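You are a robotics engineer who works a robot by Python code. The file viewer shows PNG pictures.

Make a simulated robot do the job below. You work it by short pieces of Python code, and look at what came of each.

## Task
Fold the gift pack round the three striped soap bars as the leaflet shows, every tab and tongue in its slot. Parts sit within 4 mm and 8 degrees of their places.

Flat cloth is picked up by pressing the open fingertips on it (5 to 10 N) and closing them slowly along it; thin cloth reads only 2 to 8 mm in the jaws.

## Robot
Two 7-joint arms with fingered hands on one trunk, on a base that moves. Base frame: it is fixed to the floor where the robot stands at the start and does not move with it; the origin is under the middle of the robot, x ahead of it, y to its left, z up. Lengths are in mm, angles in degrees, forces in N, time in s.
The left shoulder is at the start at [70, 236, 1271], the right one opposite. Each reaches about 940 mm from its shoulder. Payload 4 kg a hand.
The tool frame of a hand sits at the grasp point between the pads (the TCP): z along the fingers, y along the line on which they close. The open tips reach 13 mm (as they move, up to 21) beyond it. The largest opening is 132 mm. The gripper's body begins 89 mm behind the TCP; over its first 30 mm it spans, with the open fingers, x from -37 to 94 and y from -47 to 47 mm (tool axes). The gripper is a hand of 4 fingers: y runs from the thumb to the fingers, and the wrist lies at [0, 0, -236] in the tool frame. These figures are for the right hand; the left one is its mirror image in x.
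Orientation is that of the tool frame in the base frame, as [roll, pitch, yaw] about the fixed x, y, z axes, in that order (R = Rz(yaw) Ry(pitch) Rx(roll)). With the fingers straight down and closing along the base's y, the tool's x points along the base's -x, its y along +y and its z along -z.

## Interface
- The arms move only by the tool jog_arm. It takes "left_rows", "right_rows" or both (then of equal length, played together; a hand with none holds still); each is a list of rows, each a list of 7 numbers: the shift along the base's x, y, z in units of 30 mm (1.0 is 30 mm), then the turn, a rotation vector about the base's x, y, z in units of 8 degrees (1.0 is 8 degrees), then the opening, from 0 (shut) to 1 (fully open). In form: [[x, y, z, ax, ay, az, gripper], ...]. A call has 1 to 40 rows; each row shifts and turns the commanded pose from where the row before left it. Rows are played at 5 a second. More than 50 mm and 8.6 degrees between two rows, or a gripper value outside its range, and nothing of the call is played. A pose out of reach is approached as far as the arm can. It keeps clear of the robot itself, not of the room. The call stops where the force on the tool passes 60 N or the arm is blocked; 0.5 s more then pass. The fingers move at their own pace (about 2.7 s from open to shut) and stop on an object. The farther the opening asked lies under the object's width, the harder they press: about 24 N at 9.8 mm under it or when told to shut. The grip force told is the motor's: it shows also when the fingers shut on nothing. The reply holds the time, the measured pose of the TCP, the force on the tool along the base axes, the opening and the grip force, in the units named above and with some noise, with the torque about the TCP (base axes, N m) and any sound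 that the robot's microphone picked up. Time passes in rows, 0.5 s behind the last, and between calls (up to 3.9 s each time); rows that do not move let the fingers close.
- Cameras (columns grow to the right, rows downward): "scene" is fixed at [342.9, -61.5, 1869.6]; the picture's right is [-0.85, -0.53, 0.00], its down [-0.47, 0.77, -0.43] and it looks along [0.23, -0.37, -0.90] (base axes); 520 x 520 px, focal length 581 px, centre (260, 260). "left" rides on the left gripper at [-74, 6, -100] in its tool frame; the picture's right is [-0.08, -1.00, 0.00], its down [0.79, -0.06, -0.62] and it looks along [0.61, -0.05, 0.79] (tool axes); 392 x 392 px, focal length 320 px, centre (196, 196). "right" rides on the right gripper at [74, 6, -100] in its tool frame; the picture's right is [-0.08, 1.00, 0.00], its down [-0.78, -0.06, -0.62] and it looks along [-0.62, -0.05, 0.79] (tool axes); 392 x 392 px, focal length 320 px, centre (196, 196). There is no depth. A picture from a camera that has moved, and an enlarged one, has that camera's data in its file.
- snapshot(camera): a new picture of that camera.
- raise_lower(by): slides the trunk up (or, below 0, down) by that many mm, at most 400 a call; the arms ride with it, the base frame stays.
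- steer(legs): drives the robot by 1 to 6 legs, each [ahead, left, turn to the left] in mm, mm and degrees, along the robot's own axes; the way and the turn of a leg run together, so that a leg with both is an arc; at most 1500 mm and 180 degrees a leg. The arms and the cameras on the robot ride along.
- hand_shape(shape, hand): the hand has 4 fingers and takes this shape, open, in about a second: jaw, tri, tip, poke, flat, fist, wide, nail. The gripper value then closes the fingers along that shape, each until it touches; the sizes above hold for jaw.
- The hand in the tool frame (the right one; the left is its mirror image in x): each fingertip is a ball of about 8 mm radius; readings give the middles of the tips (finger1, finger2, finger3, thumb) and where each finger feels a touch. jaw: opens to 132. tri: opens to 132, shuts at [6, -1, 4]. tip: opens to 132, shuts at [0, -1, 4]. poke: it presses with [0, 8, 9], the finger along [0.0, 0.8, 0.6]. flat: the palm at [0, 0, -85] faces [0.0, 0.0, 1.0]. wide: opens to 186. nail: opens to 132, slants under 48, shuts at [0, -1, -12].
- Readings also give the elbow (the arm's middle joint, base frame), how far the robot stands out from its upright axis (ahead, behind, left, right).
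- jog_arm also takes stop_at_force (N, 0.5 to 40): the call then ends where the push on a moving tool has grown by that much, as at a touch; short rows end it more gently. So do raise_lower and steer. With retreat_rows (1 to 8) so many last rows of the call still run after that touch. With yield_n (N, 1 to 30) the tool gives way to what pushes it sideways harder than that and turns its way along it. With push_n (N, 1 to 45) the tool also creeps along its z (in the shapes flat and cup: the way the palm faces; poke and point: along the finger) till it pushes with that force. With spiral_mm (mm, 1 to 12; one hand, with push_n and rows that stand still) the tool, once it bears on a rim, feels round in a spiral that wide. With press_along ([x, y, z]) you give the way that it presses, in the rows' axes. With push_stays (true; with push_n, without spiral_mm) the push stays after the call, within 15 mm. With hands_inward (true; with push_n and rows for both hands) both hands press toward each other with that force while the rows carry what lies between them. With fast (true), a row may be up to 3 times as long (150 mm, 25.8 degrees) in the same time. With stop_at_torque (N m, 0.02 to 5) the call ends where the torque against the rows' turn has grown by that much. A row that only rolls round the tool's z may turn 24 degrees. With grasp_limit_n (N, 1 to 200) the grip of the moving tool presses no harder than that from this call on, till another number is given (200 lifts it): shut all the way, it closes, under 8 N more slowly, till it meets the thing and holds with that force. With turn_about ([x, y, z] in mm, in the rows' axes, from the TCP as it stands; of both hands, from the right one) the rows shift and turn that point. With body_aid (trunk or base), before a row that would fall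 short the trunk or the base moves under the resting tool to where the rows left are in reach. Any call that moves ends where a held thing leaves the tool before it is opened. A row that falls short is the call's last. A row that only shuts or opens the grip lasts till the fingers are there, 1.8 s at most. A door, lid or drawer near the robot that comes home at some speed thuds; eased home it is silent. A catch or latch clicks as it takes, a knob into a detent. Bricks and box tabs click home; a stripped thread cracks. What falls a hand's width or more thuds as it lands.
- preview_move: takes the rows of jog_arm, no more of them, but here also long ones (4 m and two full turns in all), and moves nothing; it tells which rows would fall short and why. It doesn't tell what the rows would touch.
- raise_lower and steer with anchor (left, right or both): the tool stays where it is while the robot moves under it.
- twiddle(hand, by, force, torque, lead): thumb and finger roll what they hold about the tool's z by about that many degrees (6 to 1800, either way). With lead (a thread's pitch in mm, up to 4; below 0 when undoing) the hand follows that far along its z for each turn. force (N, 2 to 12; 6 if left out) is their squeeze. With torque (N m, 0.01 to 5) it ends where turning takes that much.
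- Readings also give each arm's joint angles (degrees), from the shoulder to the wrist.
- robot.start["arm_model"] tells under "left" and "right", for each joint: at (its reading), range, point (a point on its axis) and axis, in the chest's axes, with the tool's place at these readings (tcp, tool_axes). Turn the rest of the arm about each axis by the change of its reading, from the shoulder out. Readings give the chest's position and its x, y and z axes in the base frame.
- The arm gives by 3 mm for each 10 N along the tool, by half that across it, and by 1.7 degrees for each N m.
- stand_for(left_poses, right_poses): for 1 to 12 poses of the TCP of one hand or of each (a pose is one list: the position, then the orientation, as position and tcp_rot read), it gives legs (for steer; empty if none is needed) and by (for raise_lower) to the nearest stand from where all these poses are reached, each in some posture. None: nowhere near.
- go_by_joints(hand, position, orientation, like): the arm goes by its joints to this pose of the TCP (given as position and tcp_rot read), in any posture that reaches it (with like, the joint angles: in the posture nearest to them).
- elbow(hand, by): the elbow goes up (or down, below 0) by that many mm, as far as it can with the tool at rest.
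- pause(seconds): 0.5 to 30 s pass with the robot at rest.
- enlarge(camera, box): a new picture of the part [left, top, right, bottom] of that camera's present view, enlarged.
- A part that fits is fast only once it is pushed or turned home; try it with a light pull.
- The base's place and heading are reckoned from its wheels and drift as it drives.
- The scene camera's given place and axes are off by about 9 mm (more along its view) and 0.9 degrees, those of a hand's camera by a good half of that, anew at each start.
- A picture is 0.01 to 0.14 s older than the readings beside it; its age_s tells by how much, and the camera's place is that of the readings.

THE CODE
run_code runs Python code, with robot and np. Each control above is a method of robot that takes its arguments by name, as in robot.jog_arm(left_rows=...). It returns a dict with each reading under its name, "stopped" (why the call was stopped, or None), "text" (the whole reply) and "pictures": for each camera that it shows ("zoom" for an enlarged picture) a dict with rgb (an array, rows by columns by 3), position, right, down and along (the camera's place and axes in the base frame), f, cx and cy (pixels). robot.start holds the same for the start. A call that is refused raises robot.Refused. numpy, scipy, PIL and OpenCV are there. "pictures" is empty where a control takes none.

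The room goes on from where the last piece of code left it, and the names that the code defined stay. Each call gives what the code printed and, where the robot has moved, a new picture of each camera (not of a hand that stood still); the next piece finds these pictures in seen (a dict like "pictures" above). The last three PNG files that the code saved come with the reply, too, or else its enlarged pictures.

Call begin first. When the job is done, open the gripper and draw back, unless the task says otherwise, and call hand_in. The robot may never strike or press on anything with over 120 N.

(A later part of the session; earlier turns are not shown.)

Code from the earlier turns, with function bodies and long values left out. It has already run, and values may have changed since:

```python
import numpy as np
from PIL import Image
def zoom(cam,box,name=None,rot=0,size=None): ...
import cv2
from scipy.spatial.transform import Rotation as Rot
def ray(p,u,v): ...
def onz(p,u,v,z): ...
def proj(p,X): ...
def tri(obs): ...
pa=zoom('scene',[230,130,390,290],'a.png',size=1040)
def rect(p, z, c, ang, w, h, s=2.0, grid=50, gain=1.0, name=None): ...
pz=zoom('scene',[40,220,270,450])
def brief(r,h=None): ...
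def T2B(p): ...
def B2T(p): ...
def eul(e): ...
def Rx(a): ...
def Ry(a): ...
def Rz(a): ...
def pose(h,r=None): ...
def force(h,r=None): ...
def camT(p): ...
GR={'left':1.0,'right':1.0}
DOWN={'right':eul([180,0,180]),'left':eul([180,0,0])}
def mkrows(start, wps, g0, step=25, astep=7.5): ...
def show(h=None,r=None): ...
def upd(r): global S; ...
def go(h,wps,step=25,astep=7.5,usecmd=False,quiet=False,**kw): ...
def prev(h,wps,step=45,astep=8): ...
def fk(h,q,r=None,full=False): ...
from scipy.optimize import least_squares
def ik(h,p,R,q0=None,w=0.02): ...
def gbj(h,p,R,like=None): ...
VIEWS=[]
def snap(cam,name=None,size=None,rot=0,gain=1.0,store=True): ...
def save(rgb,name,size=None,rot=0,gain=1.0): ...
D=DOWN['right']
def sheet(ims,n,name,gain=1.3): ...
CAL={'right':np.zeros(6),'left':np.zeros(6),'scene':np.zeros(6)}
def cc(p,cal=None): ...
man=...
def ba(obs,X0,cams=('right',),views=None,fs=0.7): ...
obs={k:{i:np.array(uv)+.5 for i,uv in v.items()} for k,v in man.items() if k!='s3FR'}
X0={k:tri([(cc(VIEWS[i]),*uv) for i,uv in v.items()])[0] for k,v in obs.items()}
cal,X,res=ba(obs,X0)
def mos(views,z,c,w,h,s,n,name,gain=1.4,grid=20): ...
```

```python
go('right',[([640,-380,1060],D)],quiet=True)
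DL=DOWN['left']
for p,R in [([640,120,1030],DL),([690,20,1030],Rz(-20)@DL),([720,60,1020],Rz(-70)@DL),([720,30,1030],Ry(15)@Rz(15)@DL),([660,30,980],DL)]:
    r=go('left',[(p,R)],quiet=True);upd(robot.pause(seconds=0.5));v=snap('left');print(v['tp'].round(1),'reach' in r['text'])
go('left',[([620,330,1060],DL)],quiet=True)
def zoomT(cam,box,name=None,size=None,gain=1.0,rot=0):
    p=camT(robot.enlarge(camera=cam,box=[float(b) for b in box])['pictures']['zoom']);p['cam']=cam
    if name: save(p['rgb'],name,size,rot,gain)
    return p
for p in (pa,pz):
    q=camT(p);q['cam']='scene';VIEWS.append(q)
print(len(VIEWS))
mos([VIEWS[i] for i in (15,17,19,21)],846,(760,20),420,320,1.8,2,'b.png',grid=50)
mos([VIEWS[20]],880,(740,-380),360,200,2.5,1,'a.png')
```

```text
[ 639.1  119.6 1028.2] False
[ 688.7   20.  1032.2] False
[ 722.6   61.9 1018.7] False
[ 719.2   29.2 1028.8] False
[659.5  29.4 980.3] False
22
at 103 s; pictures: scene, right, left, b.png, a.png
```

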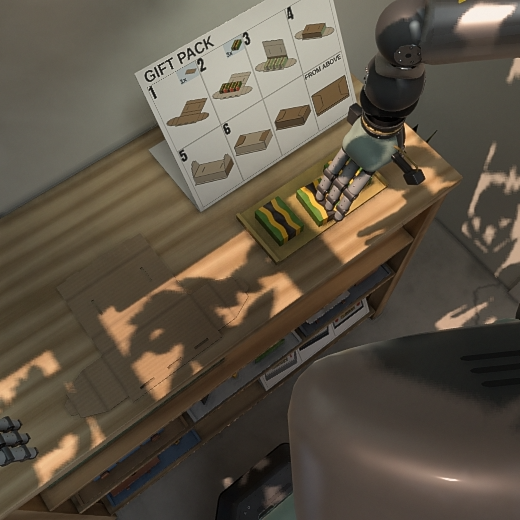

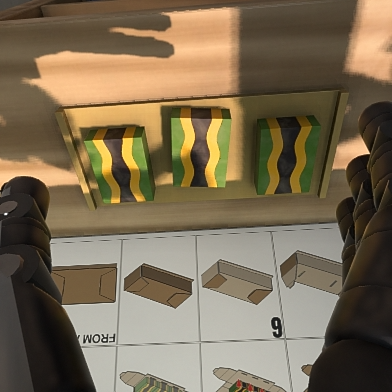

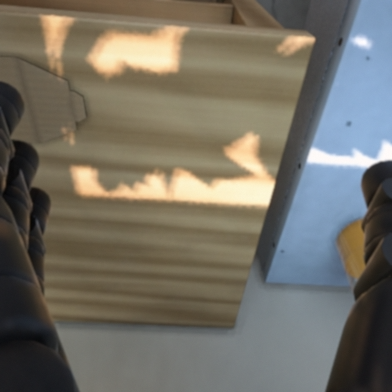

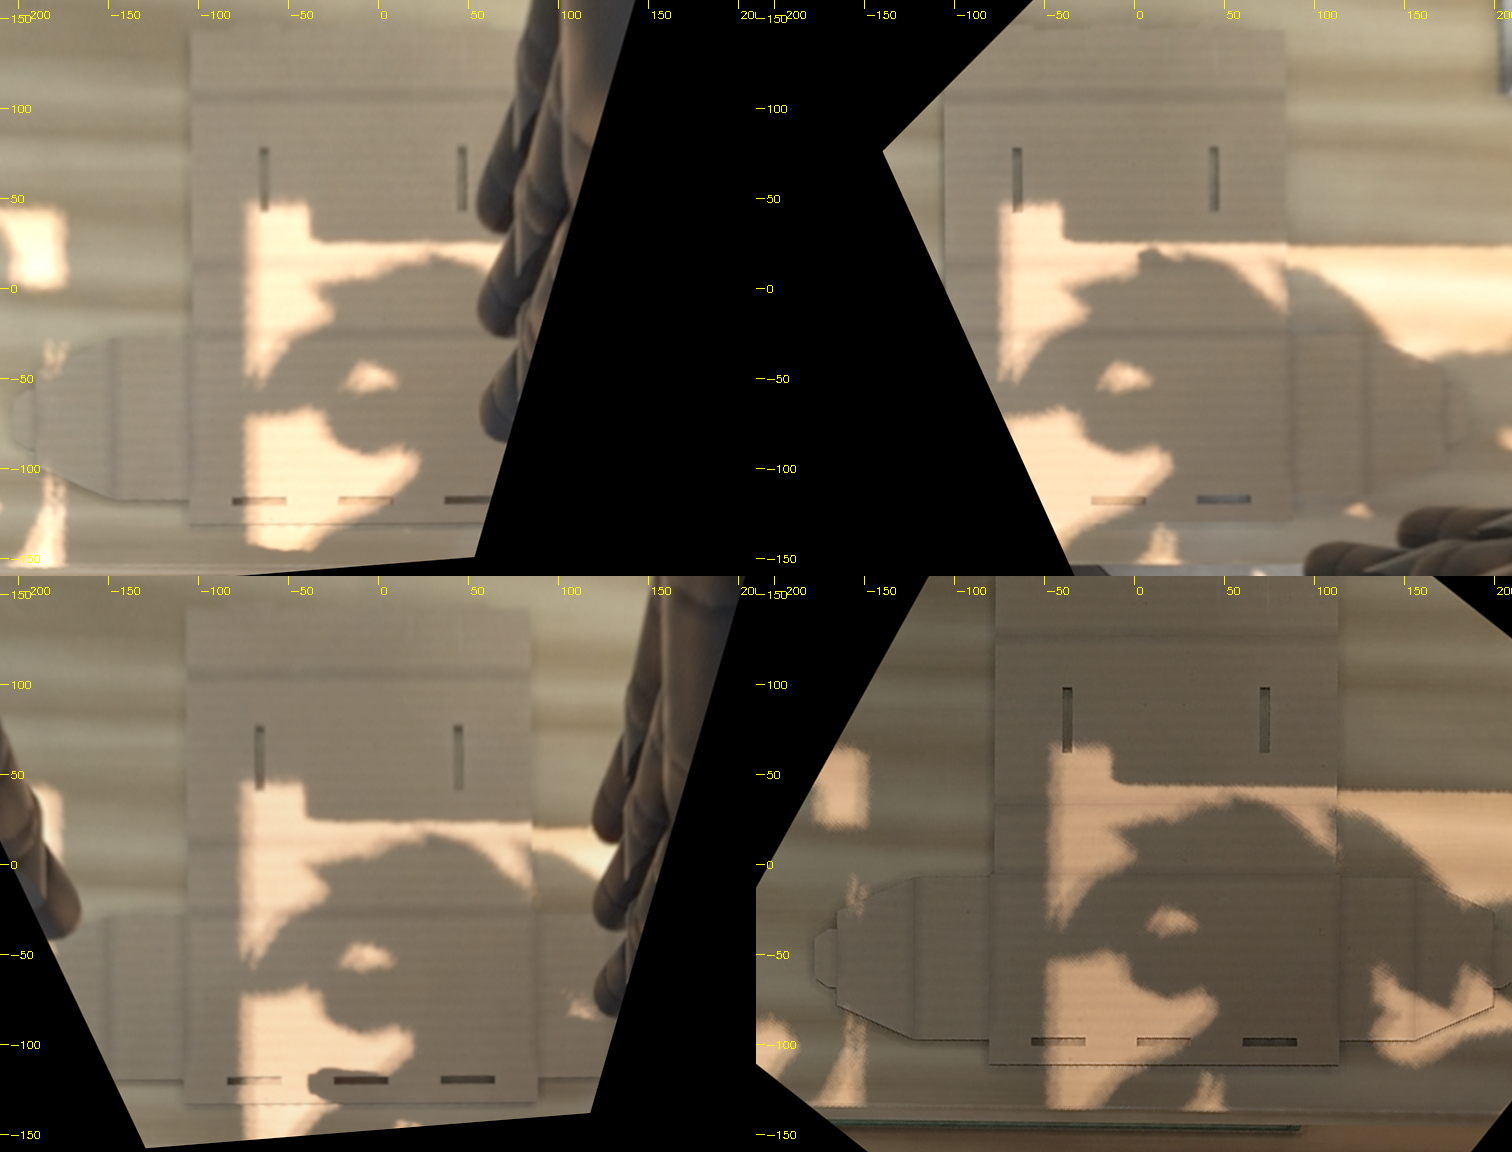

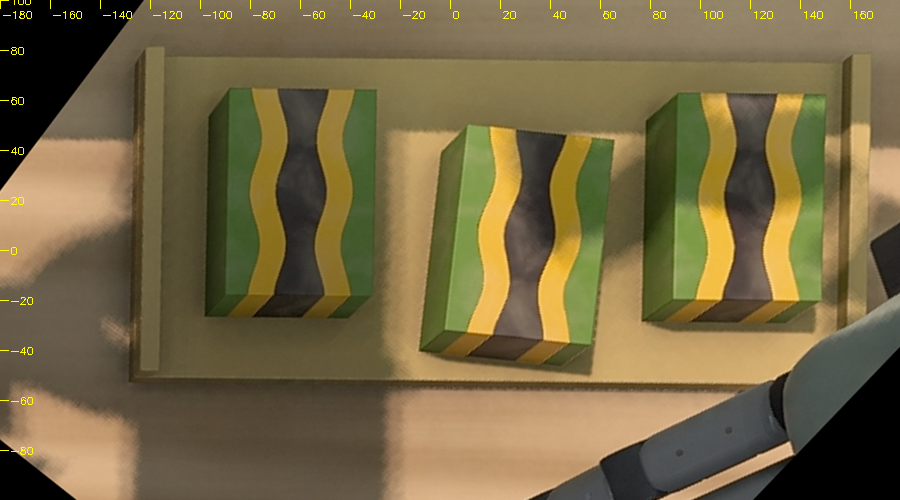

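```python
def feat(im):
    g=im.astype(np.float32)+4
    L=np.log(g)
    f=np.stack([L.mean(2),L[...,0]-L[...,1],L[...,1]-L[...,2]],-1)
    return f
def match(v,X,tpl,half,srch,s=3,mode=0,off=(0,0)):
    vv=cc(v);c=(X[0]+off[0],X[1]+off[1])
    cs=proj(vv,[[c[0]+a*half[1],c[1]+b*half[0],X[2]] for a in (-1,1) for b in (-1,1)])
    H,W=v['rgb'].shape[:2]
    if (cs<1).any() or (cs[:,0]>W-1).any() or (cs[:,1]>H-1).any(): return None
    im=feat(rect(vv,X[2],c,0,2*(half[0]+srch),2*(half[1]+srch),s=s,grid=0))
    ch=[0] if mode==0 else [1,2]
    m=cv2.matchTemplate(np.ascontiguousarray(im[...,ch]),np.ascontiguousarray(tpl[...,ch]),cv2.TM_CCOEFF_NORMED)
    iy,ix=np.unravel_index(m.argmax(),m.shape)
    if min(iy,ix)<1 or iy>=m.shape[0]-1 or ix>=m.shape[1]-1: return None
    dx=0.5*(m[iy,ix-1]-m[iy,ix+1])/(m[iy,ix-1]-2*m[iy,ix]+m[iy,ix+1]);dy=0.5*(m[iy-1,ix]-m[iy+1,ix])/(m[iy-1,ix]-2*m[iy,ix]+m[iy+1,ix])
    P=np.array([c[0]-((iy+dy)/s-srch),c[1]-((ix+dx)/s-srch),X[2]])
    return proj(vv,P),m.max(),P
FE={'lidR':([817,-26.5,846],(8,23),0,11),'lidL':([817,81,846],(8,23),0,11),'frR':([642,-30.5,846],(19,7),0,11),'frL':([643,85,846],(19,7),0,11),
's1a':([761,-293,880],(24,20),1,3),'s1b':([722,-293,880],(24,18),1,3),'s2a':([742,-383,880],(23,19),1,3),'s2b':([706,-380,880],(23,18),1,3),'s3a':([758,-466,880],(24,19),1,3),'s3b':([719,-466,880],(24,18),1,3)}
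XF={k:np.array(v[0],float) for k,v in FE.items()}
for it in range(2):
    obs={}
    for k,(X,half,mode,ref) in FE.items():
        X=XF[k]
        tpl=feat(rect(cc(VIEWS[ref]),X[2],X,0,2*half[0],2*half[1],s=3,grid=0));obs[k]={}
        for i,v in enumerate(VIEWS):
            off=(22,-27) if v['cam']=='scene' and it==0 else (0,0)
            m=match(v,X,tpl,half,8 if it==0 else 4,mode=mode,off=off)
            if m and m[1]>0.75: obs[k][i]=m[0]
    cal,XF,res=ba(obs,XF,cams=('right','left','scene'));CAL.update(cal)
    print({k:list(v) for k,v in obs.items()})
    print({k:v.round(2).tolist() for k,v in CAL.items()},{k:v.round(1).tolist() for k,v in XF.items()},np.sqrt((res**2).mean()))
print(np.linalg.norm(res,axis=1).round(1))
```

```text
{'lidR': [7, 8, 9, 10, 11, 12, 13, 16, 18, 19, 21], 'lidL': [8, 9, 10, 11, 12, 13, 15, 16, 17, 18, 19, 21], 'frR': [7, 8, 9, 11, 12, 13, 17, 19, 21], 'frL': [8, 9, 10, 11, 13, 15, 18, 19, 21], 's1a': [0, 1, 2, 3, 4, 5, 6, 14, 17, 20], 's1b': [0, 1, 2, 3, 4, 5, 6, 17, 20], 's2a': [0, 1, 2, 3, 4, 5, 6, 14, 20], 's2b': [0, 1, 2, 3, 4, 5, 14, 20], 's3a': [1, 2, 3, 4, 5, 14, 20], 's3b': [1, 2, 3, 4, 5, 14, 20]}
{'right': [-1.02, -1.33, -13.43, 0.11, 0.25, 0.31], 'left': [-0.72, 1.15, -0.39, -0.49, -0.51, 0.29], 'scene': [-8.17, 2.36, -5.25, -1.27, -0.01, -0.2]} {'lidR': [816.3, -27.4, 852.4], 'lidL': [816.4, 80.4, 853.3], 'frR': [641.4, -30.9, 852.6], 'frL': [642.3, 84.9, 854.0], 's1a': [764.6, -293.7, 883.8], 's1b': [725.0, -293.8, 883.9], 's2a': [744.4, -385.2, 884.3], 's2b': [707.3, -381.9, 885.1], 's3a': [760.7, -469.6, 883.7], 's3b': [721.0, -469.0, 884.4]} 0.7164311854185372
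{'lidR': [7, 8, 9, 10, 11, 12, 13, 16, 18, 19, 21], 'lidL': [8, 9, 10, 11, 12, 13, 15, 16, 17, 18, 19, 21], 'frR': [7, 8, 9, 11, 12, 13, 17, 19, 21], 'frL': [8, 9, 10, 11, 13, 15, 18, 19, 21], 's1a': [0, 1, 2, 3, 4, 5, 6, 14, 17, 20], 's1b': [0, 1, 2, 3, 4, 5, 6, 17, 20], 's2a': [0, 1, 2, 3, 4, 5, 6, 14, 20], 's2b': [0, 1, 2, 3, 4, 5, 14, 20], 's3a': [1, 2, 3, 4, 5, 14, 20], 's3b': [1, 2, 3, 4, 5, 14, 20]}
{'right': [-0.89, -1.3, -13.3, 0.12, 0.22, 0.32], 'left': [-0.23, 1.39, -0.51, -0.46, -0.58, 0.3], 'scene': [-6.03, 3.31, -5.32, -1.22, -0.12, -0.15]} {'lidR': [815.9, -27.0, 852.4], 'lidL': [816.1, 81.1, 853.3], 'frR': [641.7, -30.4, 852.7], 'frL': [642.2, 85.3, 854.1], 's1a': [764.7, -295.5, 883.9], 's1b': [725.4, -295.6, 884.0], 's2a': [744.7, -386.8, 884.1], 's2b': [707.3, -383.6, 884.6], 's3a': [760.9, -471.2, 883.9], 's3b': [721.4, -470.7, 884.3]} 0.7014120144945284
[0.7 1.  1.3 0.8 0.7 0.3 0.4 0.5 0.7 0.5 0.3 1.  1.3 0.7 0.7 0.7 0.5 2.1
 0.4 0.7 0.3 0.4 0.2 0.8 1.6 1.1 0.8 0.6 0.3 0.3 0.4 0.6 1.5 0.7 0.8 0.5
 0.4 1.7 0.6 0.4 0.3 0.9 0.4 1.3 1.7 1.3 1.  0.6 0.7 0.7 0.3 1.  0.4 1.7
 2.  1.2 1.  0.7 0.3 0.7 0.9 0.4 1.8 1.7 1.  0.7 1.3 0.8 0.2 0.9 0.4 1.9
 1.7 0.6 0.6 1.2 0.2 0.3 2.  1.7 1.  0.4 1.1 0.5 0.3 2.1 1.8 0.8 1.  0.3
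 0.4]
at 103 s; pictures: none, as the robot has not moved
```

```python
go('right',[([650,-200,1000],D)],quiet=True)
ims=[]
def grip(h,g,n=1,**kw):
    r=upd(robot.jog_arm(**{h+'_rows':[[0,0,0,0,0,0,g]]*n},**kw));GR[h]=g;return r
def shape(h,s):
    r=upd(robot.hand_shape(shape=s,hand=h));GR[h]=1.0;return r
for sh in ['nail','tip','poke','flat']:
    r=shape('right',sh);print(sh,r['right_fingertips'],r['right_finger_gap'])
    for g in ([0.5,0.3,0.15,0] if sh=='nail' else [0] if sh=='tip' else []):
        r=grip('right',g,2);print('  ',g,r['right_fingertips'],r['right_finger_gap'])
        if g in (0.3,0): ims.append(snap('right',store=False)['rgb'])
    if sh in('poke','flat'): ims.append(snap('right',store=False)['rgb'])
sheet(ims,3,'a.png',gain=1.6)
print(r['text'])
```

```text
nail [[23.5, 100.3, -9.1], [0.9, 74.3, 5.7], [-23.1, 99.7, -9.9], [0.0, -75.8, 4.1]] 132.1
   0.5 [[23.4, 101.3, -11.2], [0.5, 35.4, 1.0], [-23.4, 100.3, -11.1], [0.5, -39.4, 1.8]] 67.5
   0.3 [[23.0, 98.4, -7.5], [0.4, 27.4, -11.1], [-22.8, 97.5, -7.8], [-0.1, -30.7, -12.6]] 38.4
   0.15 [[22.5, 101.9, -11.7], [-0.3, 18.2, -11.3], [-23.1, 100.9, -10.9], [-0.8, -20.3, -13.7]] 20.1
   0 [[22.6, 98.3, -7.8], [0.9, 3.7, -11.0], [-22.9, 98.1, -8.0], [0.0, -8.8, -12.9]] 0.0
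tip [[22.1, 101.7, -10.3], [0.1, 69.2, 7.6], [-23.2, 101.7, -10.5], [0.1, -71.2, 5.7]] 131.9
   0 [[23.3, 102.7, -11.4], [-0.5, 5.6, 6.2], [-23.0, 102.8, -11.8], [-0.3, -9.0, 3.7]] 0.0
poke [[23.1, 8.8, -32.4], [-0.1, 10.1, -31.1], [-23.4, 8.9, -31.7], [0.7, 4.4, 3.4]] 0.0
flat [[22.8, 10.4, 14.3], [-0.6, 32.4, 16.1], [-23.2, 10.0, 13.8], [0.6, 21.3, 1.3]] 126.0
t: 123.3
left_position: [697.8, 98.3, 1059.2]
left_tcp_rot: [-180.0, -0.1, -20.3]
left_force: [-0.7, -0.6, -0.3]
left_moment: [-0.03, 0.0, 0.02]
left_finger_gap: 132.0
left_gripper_force: 0.1
left_shape: jaw
left_fingertips: [[-23.7, 73.7, 4.9], [0.3, 73.6, 5.2], [22.9, 73.8, 5.5], [-0.1, -77.0, 4.4]]
left_joint angles: [112.0, 63.0, -127.4, 122.5, -69.7, -1.3, 55.8]
left_elbow: [604.4, 349.2, 1470.7]
right_position: [540.6, -409.1, 1001.4]
right_tcp_rot: [179.9, -0.1, 160.3]
right_force: [-0.1, 0.1, 0.7]
right_moment: [0.0, -0.02, 0.0]
right_finger_gap: 126.0
right_gripper_force: 0.2
right_shape: flat
right_fingertips: [[22.8, 10.4, 14.3], [-0.6, 32.4, 16.1], [-23.2, 10.0, 13.8], [0.6, 21.3, 1.3]]
right_joint angles: [98.0, 39.8, -121.2, 115.2, -63.6, -5.0, 72.3]
right_elbow: [376.8, -601.3, 1447.8]
trunk travel left (down, up): [-900.0, 40.0]
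robot x, y, heading: [189.6, -65.8, -20.1]
stands out: [507.0, 288.0, 615.0, 516.0]
chest position: [195.0, -70.1, 1422.2]
chest axes: [[0.9396, -0.3422, -0.0033], [0.3422, 0.9396, -0.0005], [0.0033, -0.0006, 1.0]]
at 123 s; pictures: scene, right, a.png
```

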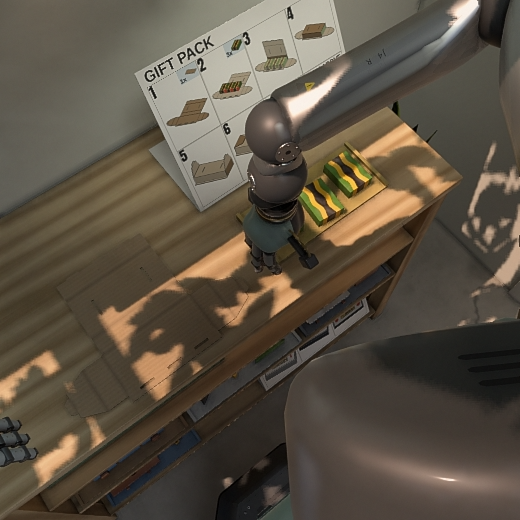

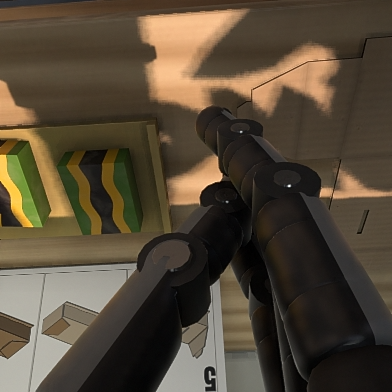

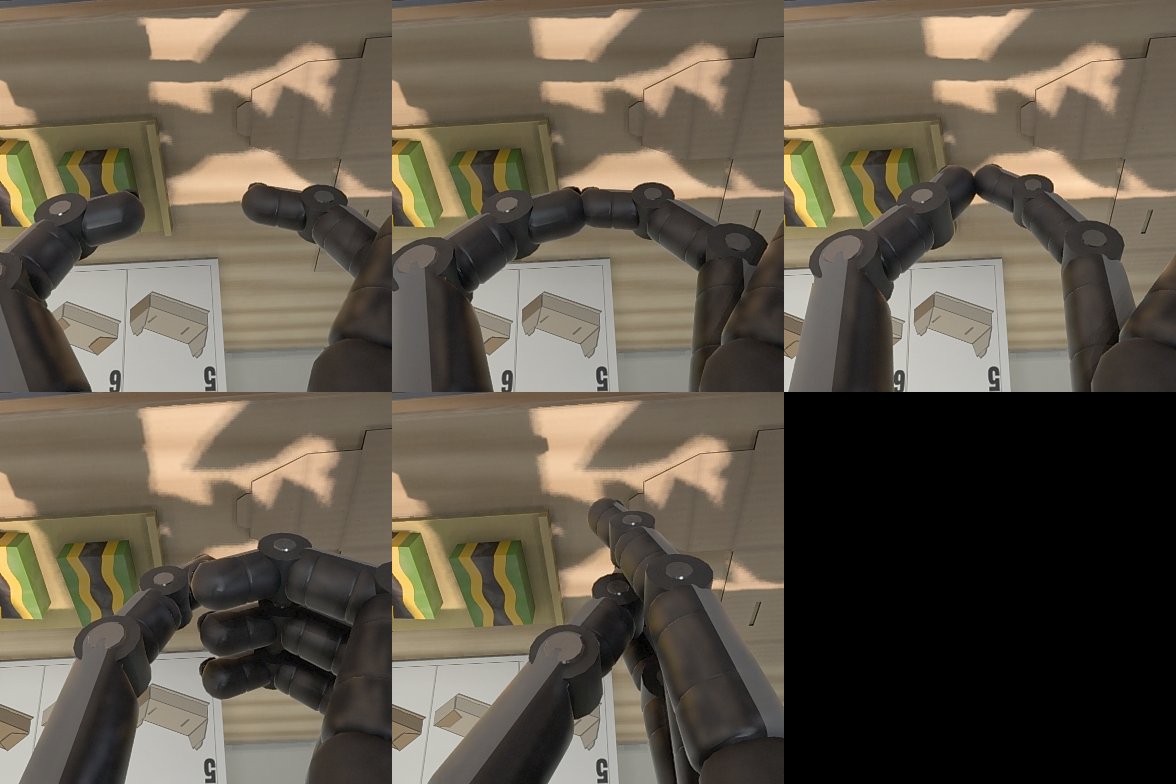

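```python
shape('right','jaw');r=grip('right',0,3);print(r['right_fingertips'])
go('right',[([650,-205,885],D)])
r=go('right',[([650,-205,845],D)],step=2,stop_at_force=3)
print(r['text'])
r=upd(robot.pause(seconds=1));print(r['right_mean force'],pose('right')[0],r['right_fingertips'])
snap('right','a.png',784,gain=1.4,store=False);
```

```text
[[23.4, -5.2, 1.2], [-0.5, 7.2, 6.9], [-22.9, -3.5, 0.8], [-0.1, -4.1, 1.3]]
t=131.8 stopped=None
 right: p=[ 649.3 -208.   884.8] z=[-0.002 -0.003 -1.   ] y=[-0.002  1.    -0.003] F=[0.2 0.1 0.4] gap=0.0 gf=23.9 q=[  83   36 -124  102  -54  -13   63]
   ["right joints allow a turn about the tool's z of: [120.0, -240.0]"]
t=134.9 stopped=stopped in row 11 (right hand): the force on the tool changed by as much as was asked; the commanded pose now lies on the row's line, as far along as the tool got
 right: p=[ 650.4 -204.6  865.9] z=[-0.002 -0.003 -1.   ] y=[-0.002  1.    -0.003] F=[ 0.5 -0.4 -0.1] gap=0.0 gf=23.6 q=[  80   35 -124   98  -52  -13   61]
   ["right joints allow a turn about the tool's z of: [120.0, -240.0]", "stopped in row 11 (right hand): the force on the tool changed by as much as was asked; the commanded pose now lies on the row's line, as far along as the tool got"]
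t: 134.9
left_position: [697.9, 98.2, 1059.0]
left_tcp_rot: [-180.0, -0.1, -20.3]
left_force: [-0.2, 0.7, -0.1]
left_moment: [-0.05, -0.01, -0.01]
left_finger_gap: 132.0
left_gripper_force: 0.0
left_shape: jaw
left_fingertips: [[-23.7, 73.7, 4.9], [0.3, 73.6, 5.2], [22.9, 73.8, 5.5], [-0.1, -77.0, 4.4]]
left_joint angles: [111.8, 62.9, -127.5, 122.5, -69.6, -1.3, 55.8]
left_elbow: [604.4, 349.2, 1470.7]
right_position: [541.2, -414.7, 865.9]
right_tcp_rot: [-179.8, -0.1, 160.1]
right_force: [0.3, -0.5, -0.1]
right_moment: [0.02, 0.0, -0.01]
right_finger_gap: 0.0
right_gripper_force: 23.6
right_shape: jaw
right_fingertips: [[22.4, -7.6, -1.9], [-0.7, 8.7, 7.0], [-23.2, -8.2, -0.8], [0.1, -1.6, 0.8]]
right_joint angles: [80.3, 34.8, -123.6, 98.4, -52.2, -13.3, 61.3]
right_elbow: [388.9, -584.0, 1354.7]
right joints allow a turn about the tool's z of: [120.0, -240.0]
trunk travel left (down, up): [-902.0, 38.0]
robot x, y, heading: [189.6, -65.8, -20.1]
stands out: [526.0, 288.0, 615.0, 495.0]
chest position: [195.4, -70.2, 1422.6]
chest axes: [[0.9396, -0.3422, -0.0035], [0.3422, 0.9396, -0.0005], [0.0034, -0.0007, 1.0]]
stopped in row 11 (right hand): the force on the tool changed by as much as was asked; the commanded pose now lies on the row's line, as far along as the tool got
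[-0.43, -0.12, 0.42] [ 650.30343054 -204.62343029  865.9       ] [[22.4, -7.6, -1.9], [-0.7, 8.7, 7.0], [-23.2, -8.2, -0.8], [0.4, -2.3, -1.1]]
at 137 s; pictures: scene, right, a.png
```

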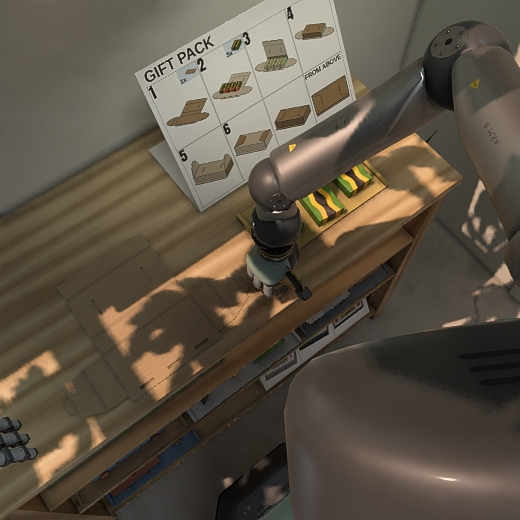

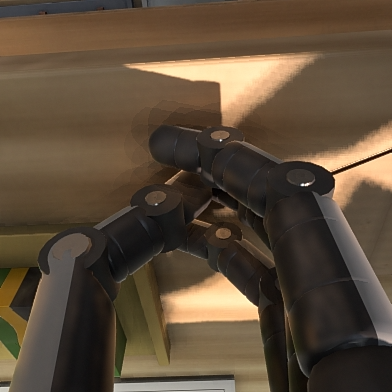

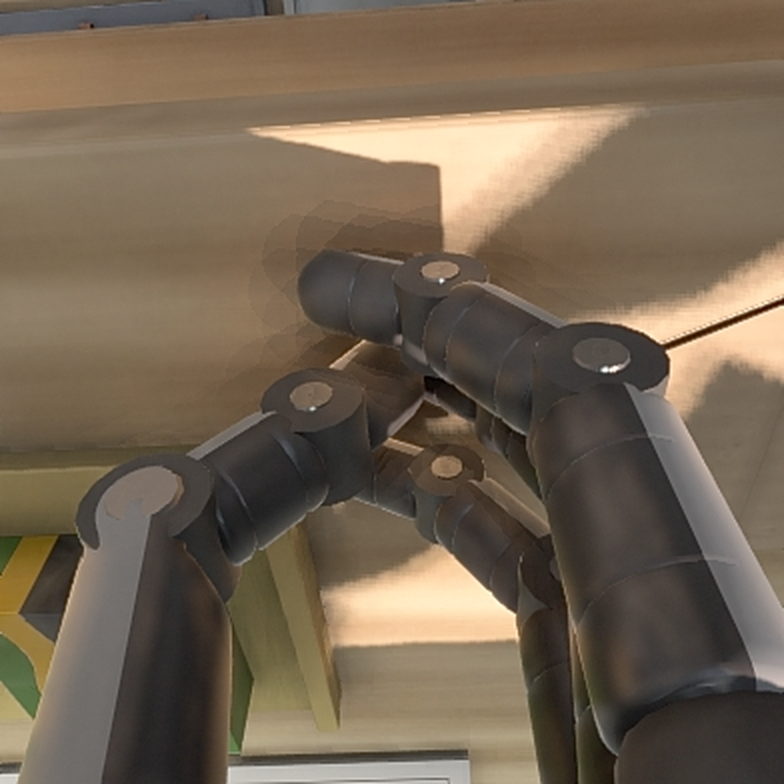

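```python
go('right',[([650,-205,960],D)],quiet=True)
grip('right',1.0,2)
go('right',[([700,-380,1020],Rz(-90)@D)],quiet=True)
def rectg(p,z,c,w,h,s,name=None,gain=1.4,grid=20,lines=None,contrast=False):
    im=rect(cc(p),z,c,0,w,h,s=s,grid=0)
    if contrast:
        g=np.log(im.astype(np.float32).mean(2)+3);g=g-cv2.GaussianBlur(g,(0,0),6*s)
        im=np.repeat(np.clip(128+g*contrast*255,0,255).astype(np.uint8)[...,None],3,2)
    else: im=np.clip(255*(im/255.)**(1/gain),0,255).astype(np.uint8)
    H,W=im.shape[:2]
    P=lambda u,v:(int(round(W/2-(v-c[1])*s)),int(round(H/2-(u-c[0])*s)))
    if grid:
        for k in range(-1000,1300,grid):
            x,_=P(0,k);_,y=P(k,0)
            if 0<=x<W: cv2.line(im,(x,0),(x,8),(255,255,0),1);cv2.putText(im,str(k),(x+2,18),0,0.35,(255,255,0))
            if 0<=y<H: cv2.line(im,(0,y),(8,y),(255,255,0),1);cv2.putText(im,str(k),(10,y+4),0,0.35,(255,255,0))
    for L in lines or []:
        for a,b in zip(L[:-1],L[1:]): cv2.line(im,P(*a[:2]),P(*b[:2]),(255,0,0),1)
    if name: Image.fromarray(im).save(name)
    return im
rectg(VIEWS[21],853,(765,27),420,300,3.5,'a.png',contrast=3)
rectg(VIEWS[20],884,(740,-380),280,140,5,'b.png')
rectg(VIEWS[3],884,(740,-380),280,140,5,'c.png');
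```

```text
at 146 s; pictures: scene, right, a.png, b.png, c.png
```

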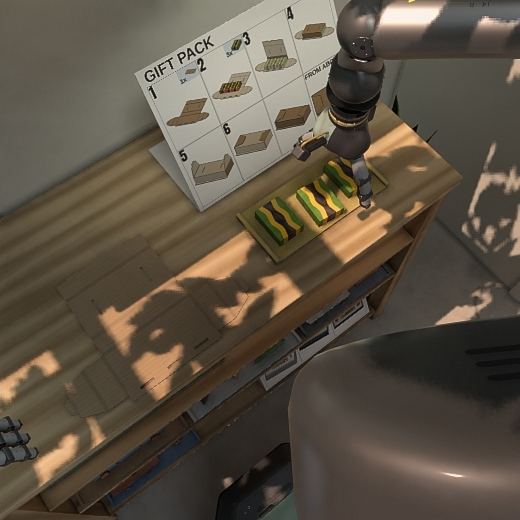

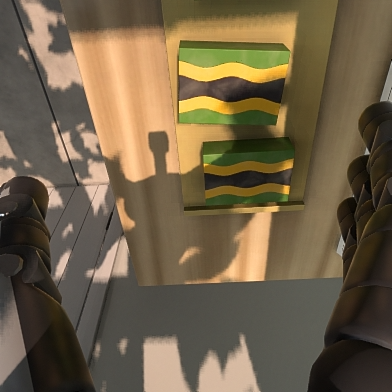

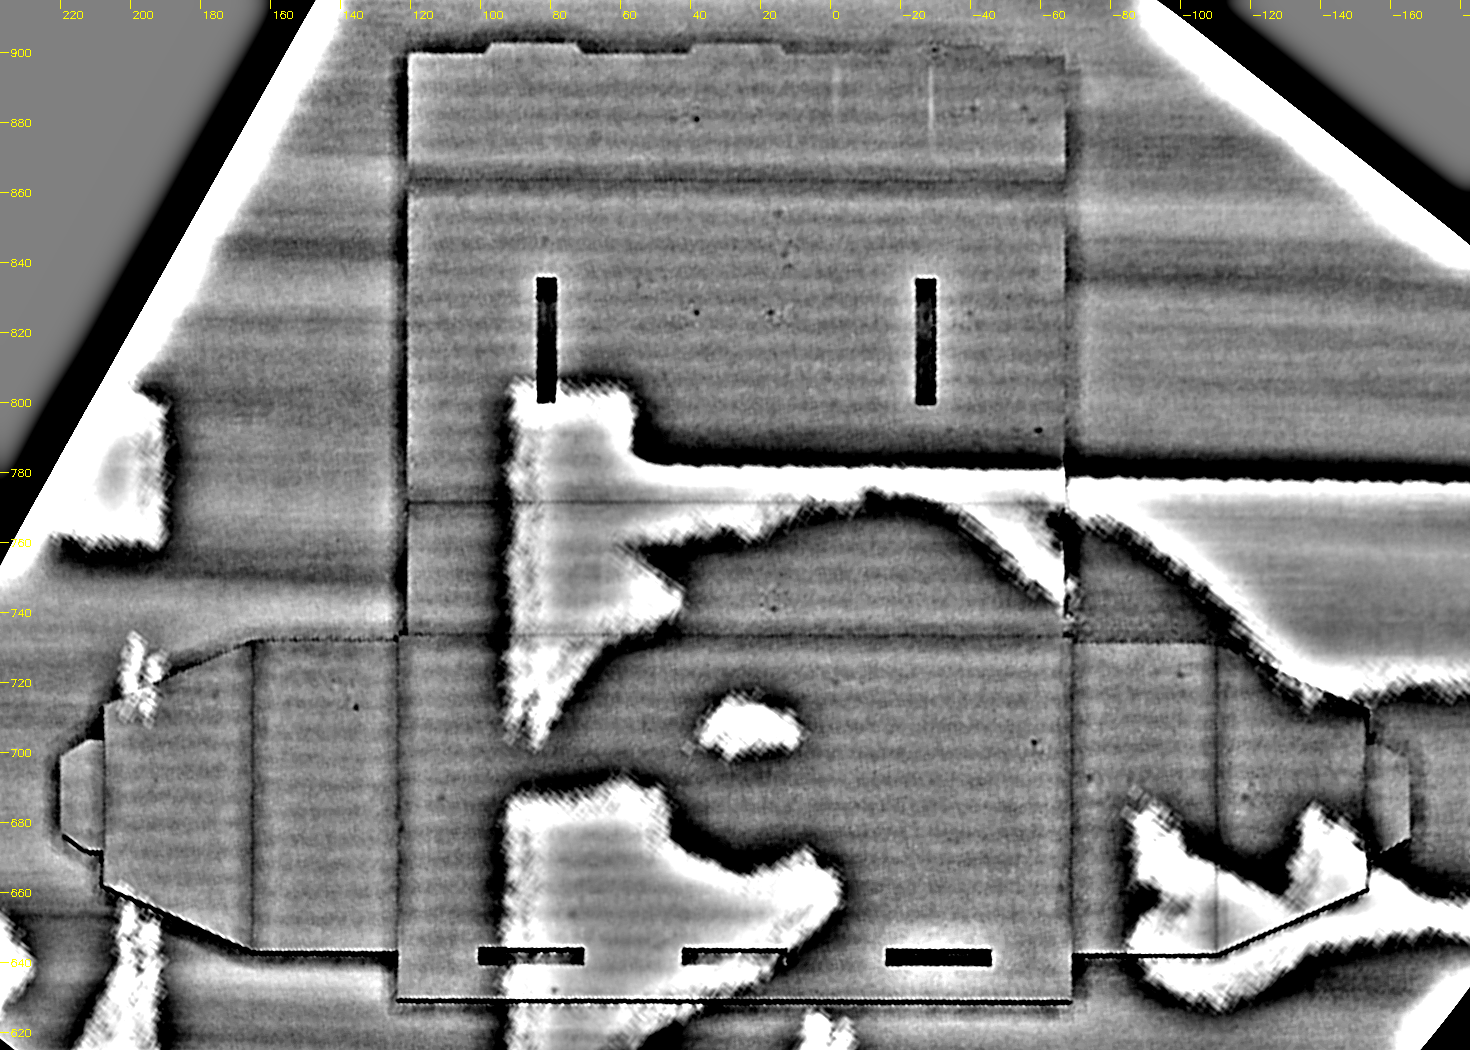

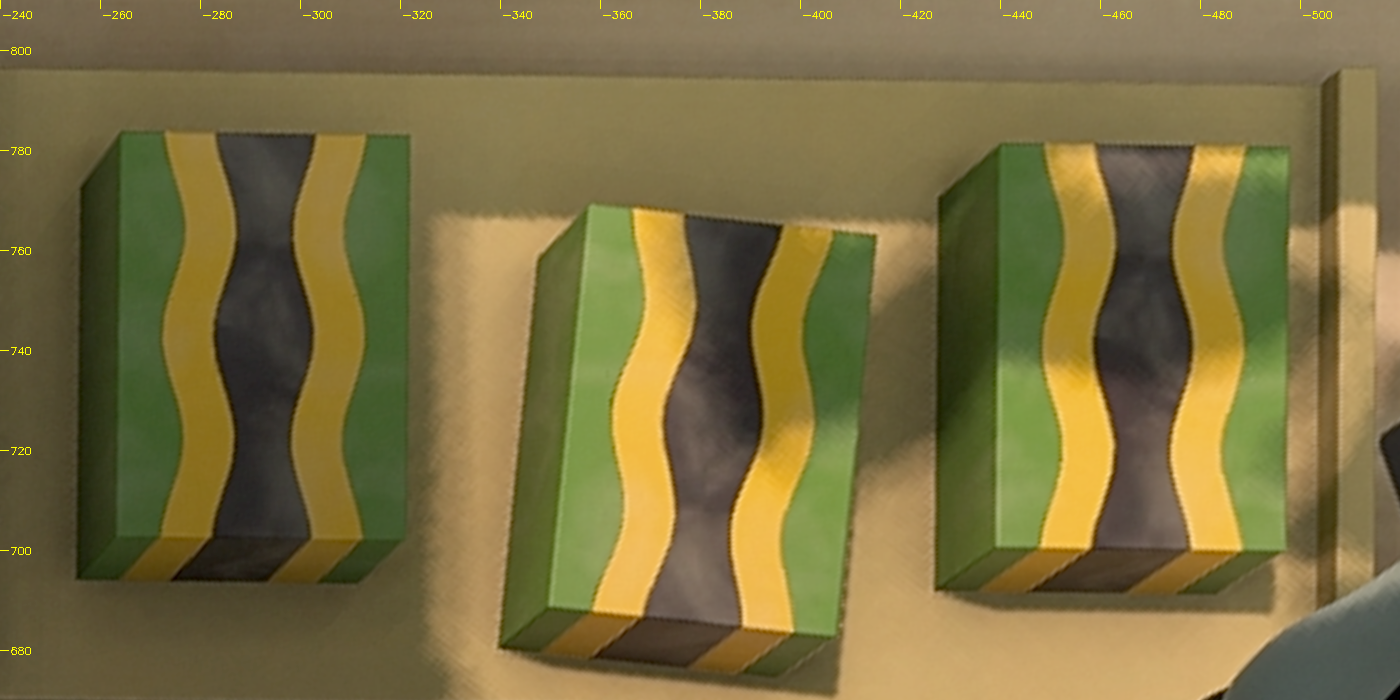

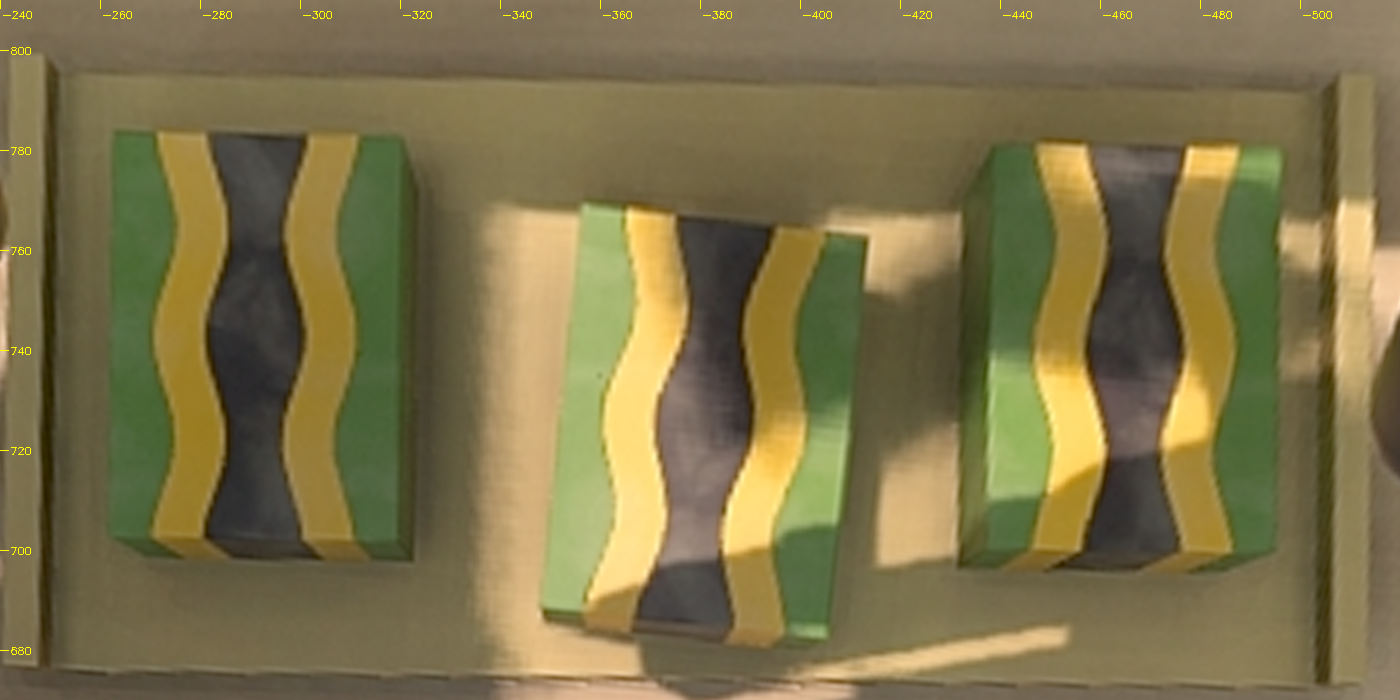

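```python
zoomT('scene',[254,36,300,82],'a.png',1200,gain=1.3)
zoomT('scene',[210,66,256,112],'b.png',1200,gain=1.3)
zoomT('scene',[190,148,238,196],'c.png',1200,gain=1.3);
```

```text
at 146 s; pictures: a.png, b.png, c.png
```

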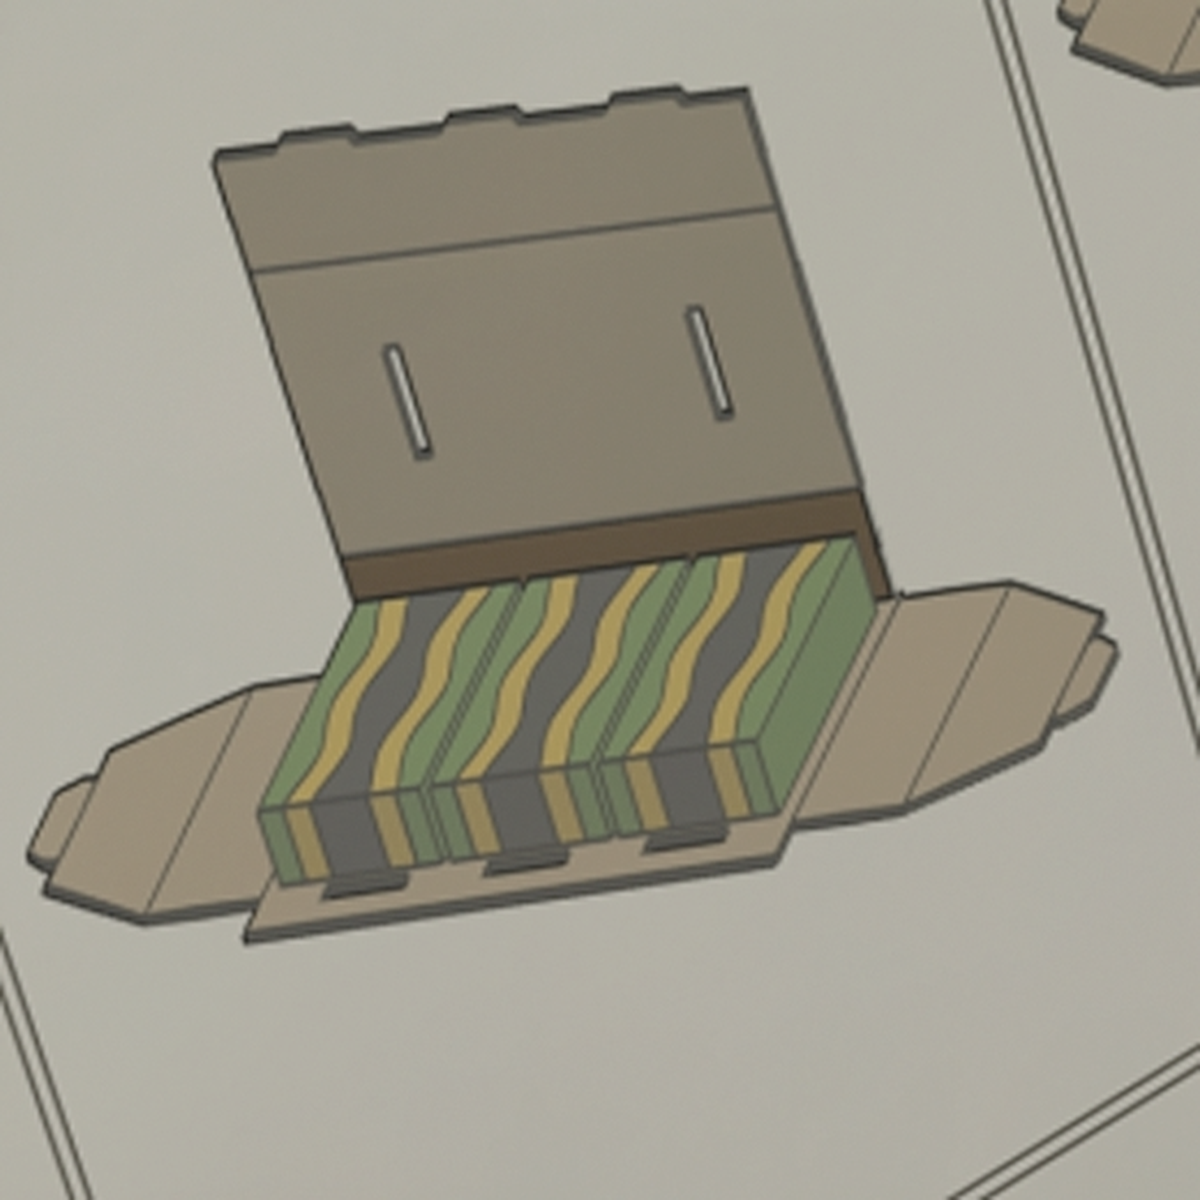

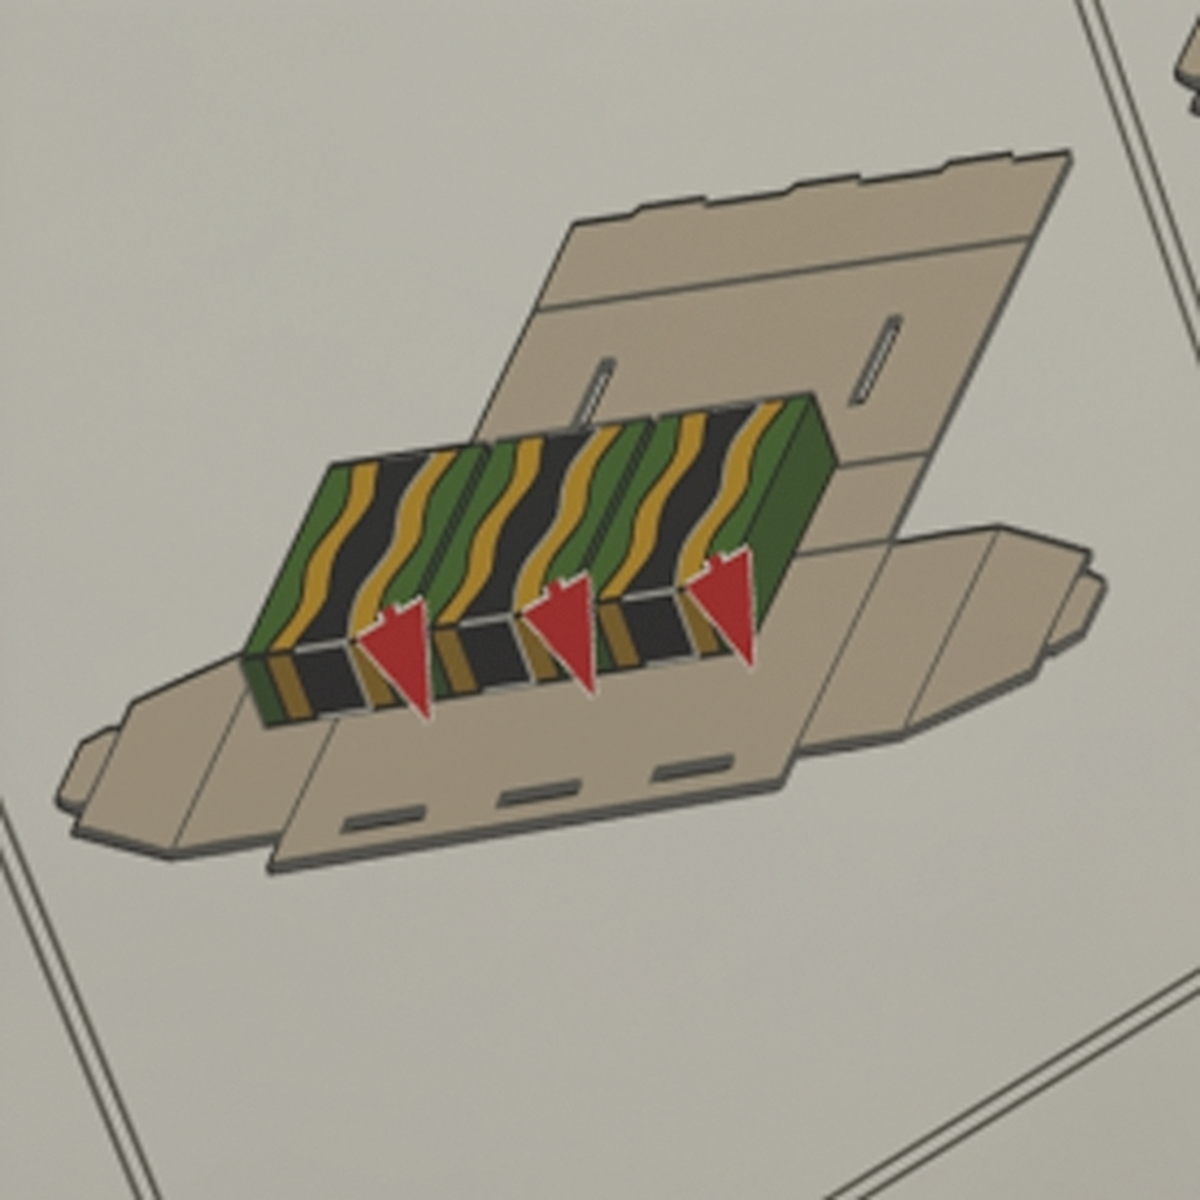

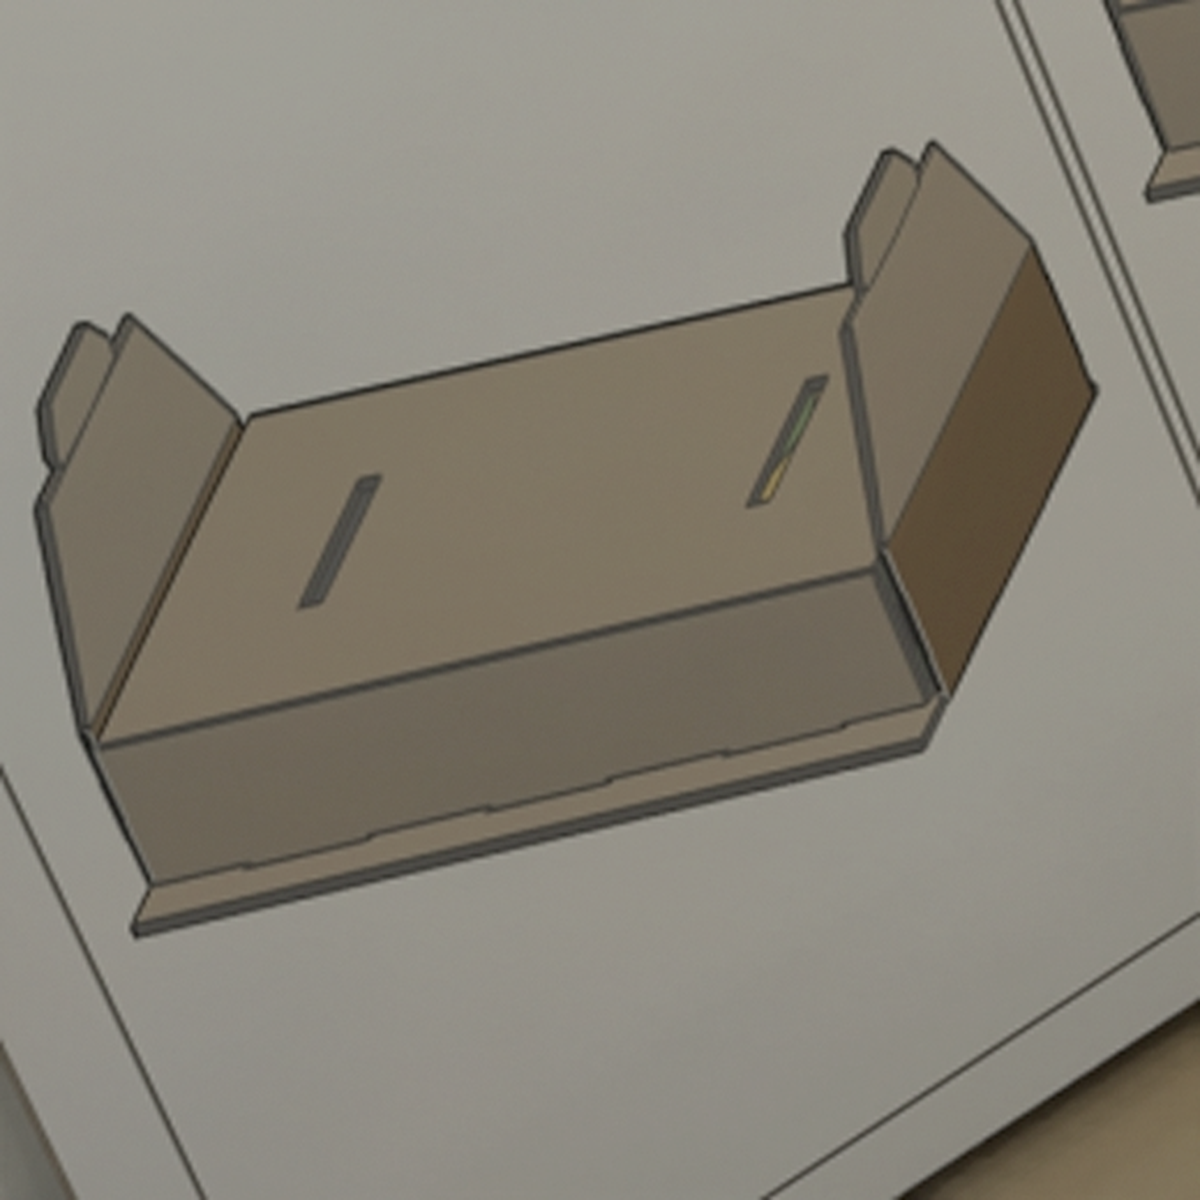

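```python
RG=Rz(90)@D
go('right',[([720,-292,1000],D),([743,-292,960],RG)],quiet=True)
for g in (0.62,0.8):
    r=grip('right',g,2);print(g,r['right_fingertips'],r['right_finger_gap'])
def fine(h,p,R,tol=0.5,n=3,**kw):
    for i in range(n):
        a,b=pose(h)
        if np.linalg.norm(a-p)<tol and np.linalg.norm(Rot.from_matrix(b@R.T).as_rotvec(degrees=True))<0.3: break
        r=go(h,[(p,R)],quiet=True,**kw)
        if r['stopped'] or 'reach' in r['text']: print(r['text']);break
    return pose(h)[0]
print(fine('right',np.array([743.2,-292,925]),Rz(-0.7)@RG))
show('right')
v=snap('right','a.png',784,gain=1.3)
rectg(v,884,(743,-292),140,140,5,'b.png');
```

```text
0.62 [[22.0, 48.0, 5.4], [0.2, 47.7, 4.5], [-23.7, 47.5, 6.7], [0.1, -50.1, 3.0]] 80.3
0.8 [[22.9, 60.3, 5.9], [-0.1, 60.1, 6.0], [-23.0, 60.8, 5.4], [-0.1, -63.6, 3.8]] 106.5
[ 742.67655942 -291.46728478  925.3       ]
t=156.8 stopped=None
 right: p=[ 742.7 -291.5  925.3] z=[-0.003  0.    -1.   ] y=[-1.     0.016  0.003] F=[-0.7  0.1  0.6] gap=106.5 gf=0.1 q=[  91   39 -128   87  -53    3  -40]
   ["right joints allow a turn about the tool's z of: [230.0, -140.0]"]
at 157 s; pictures: scene, right, a.png, b.png
```

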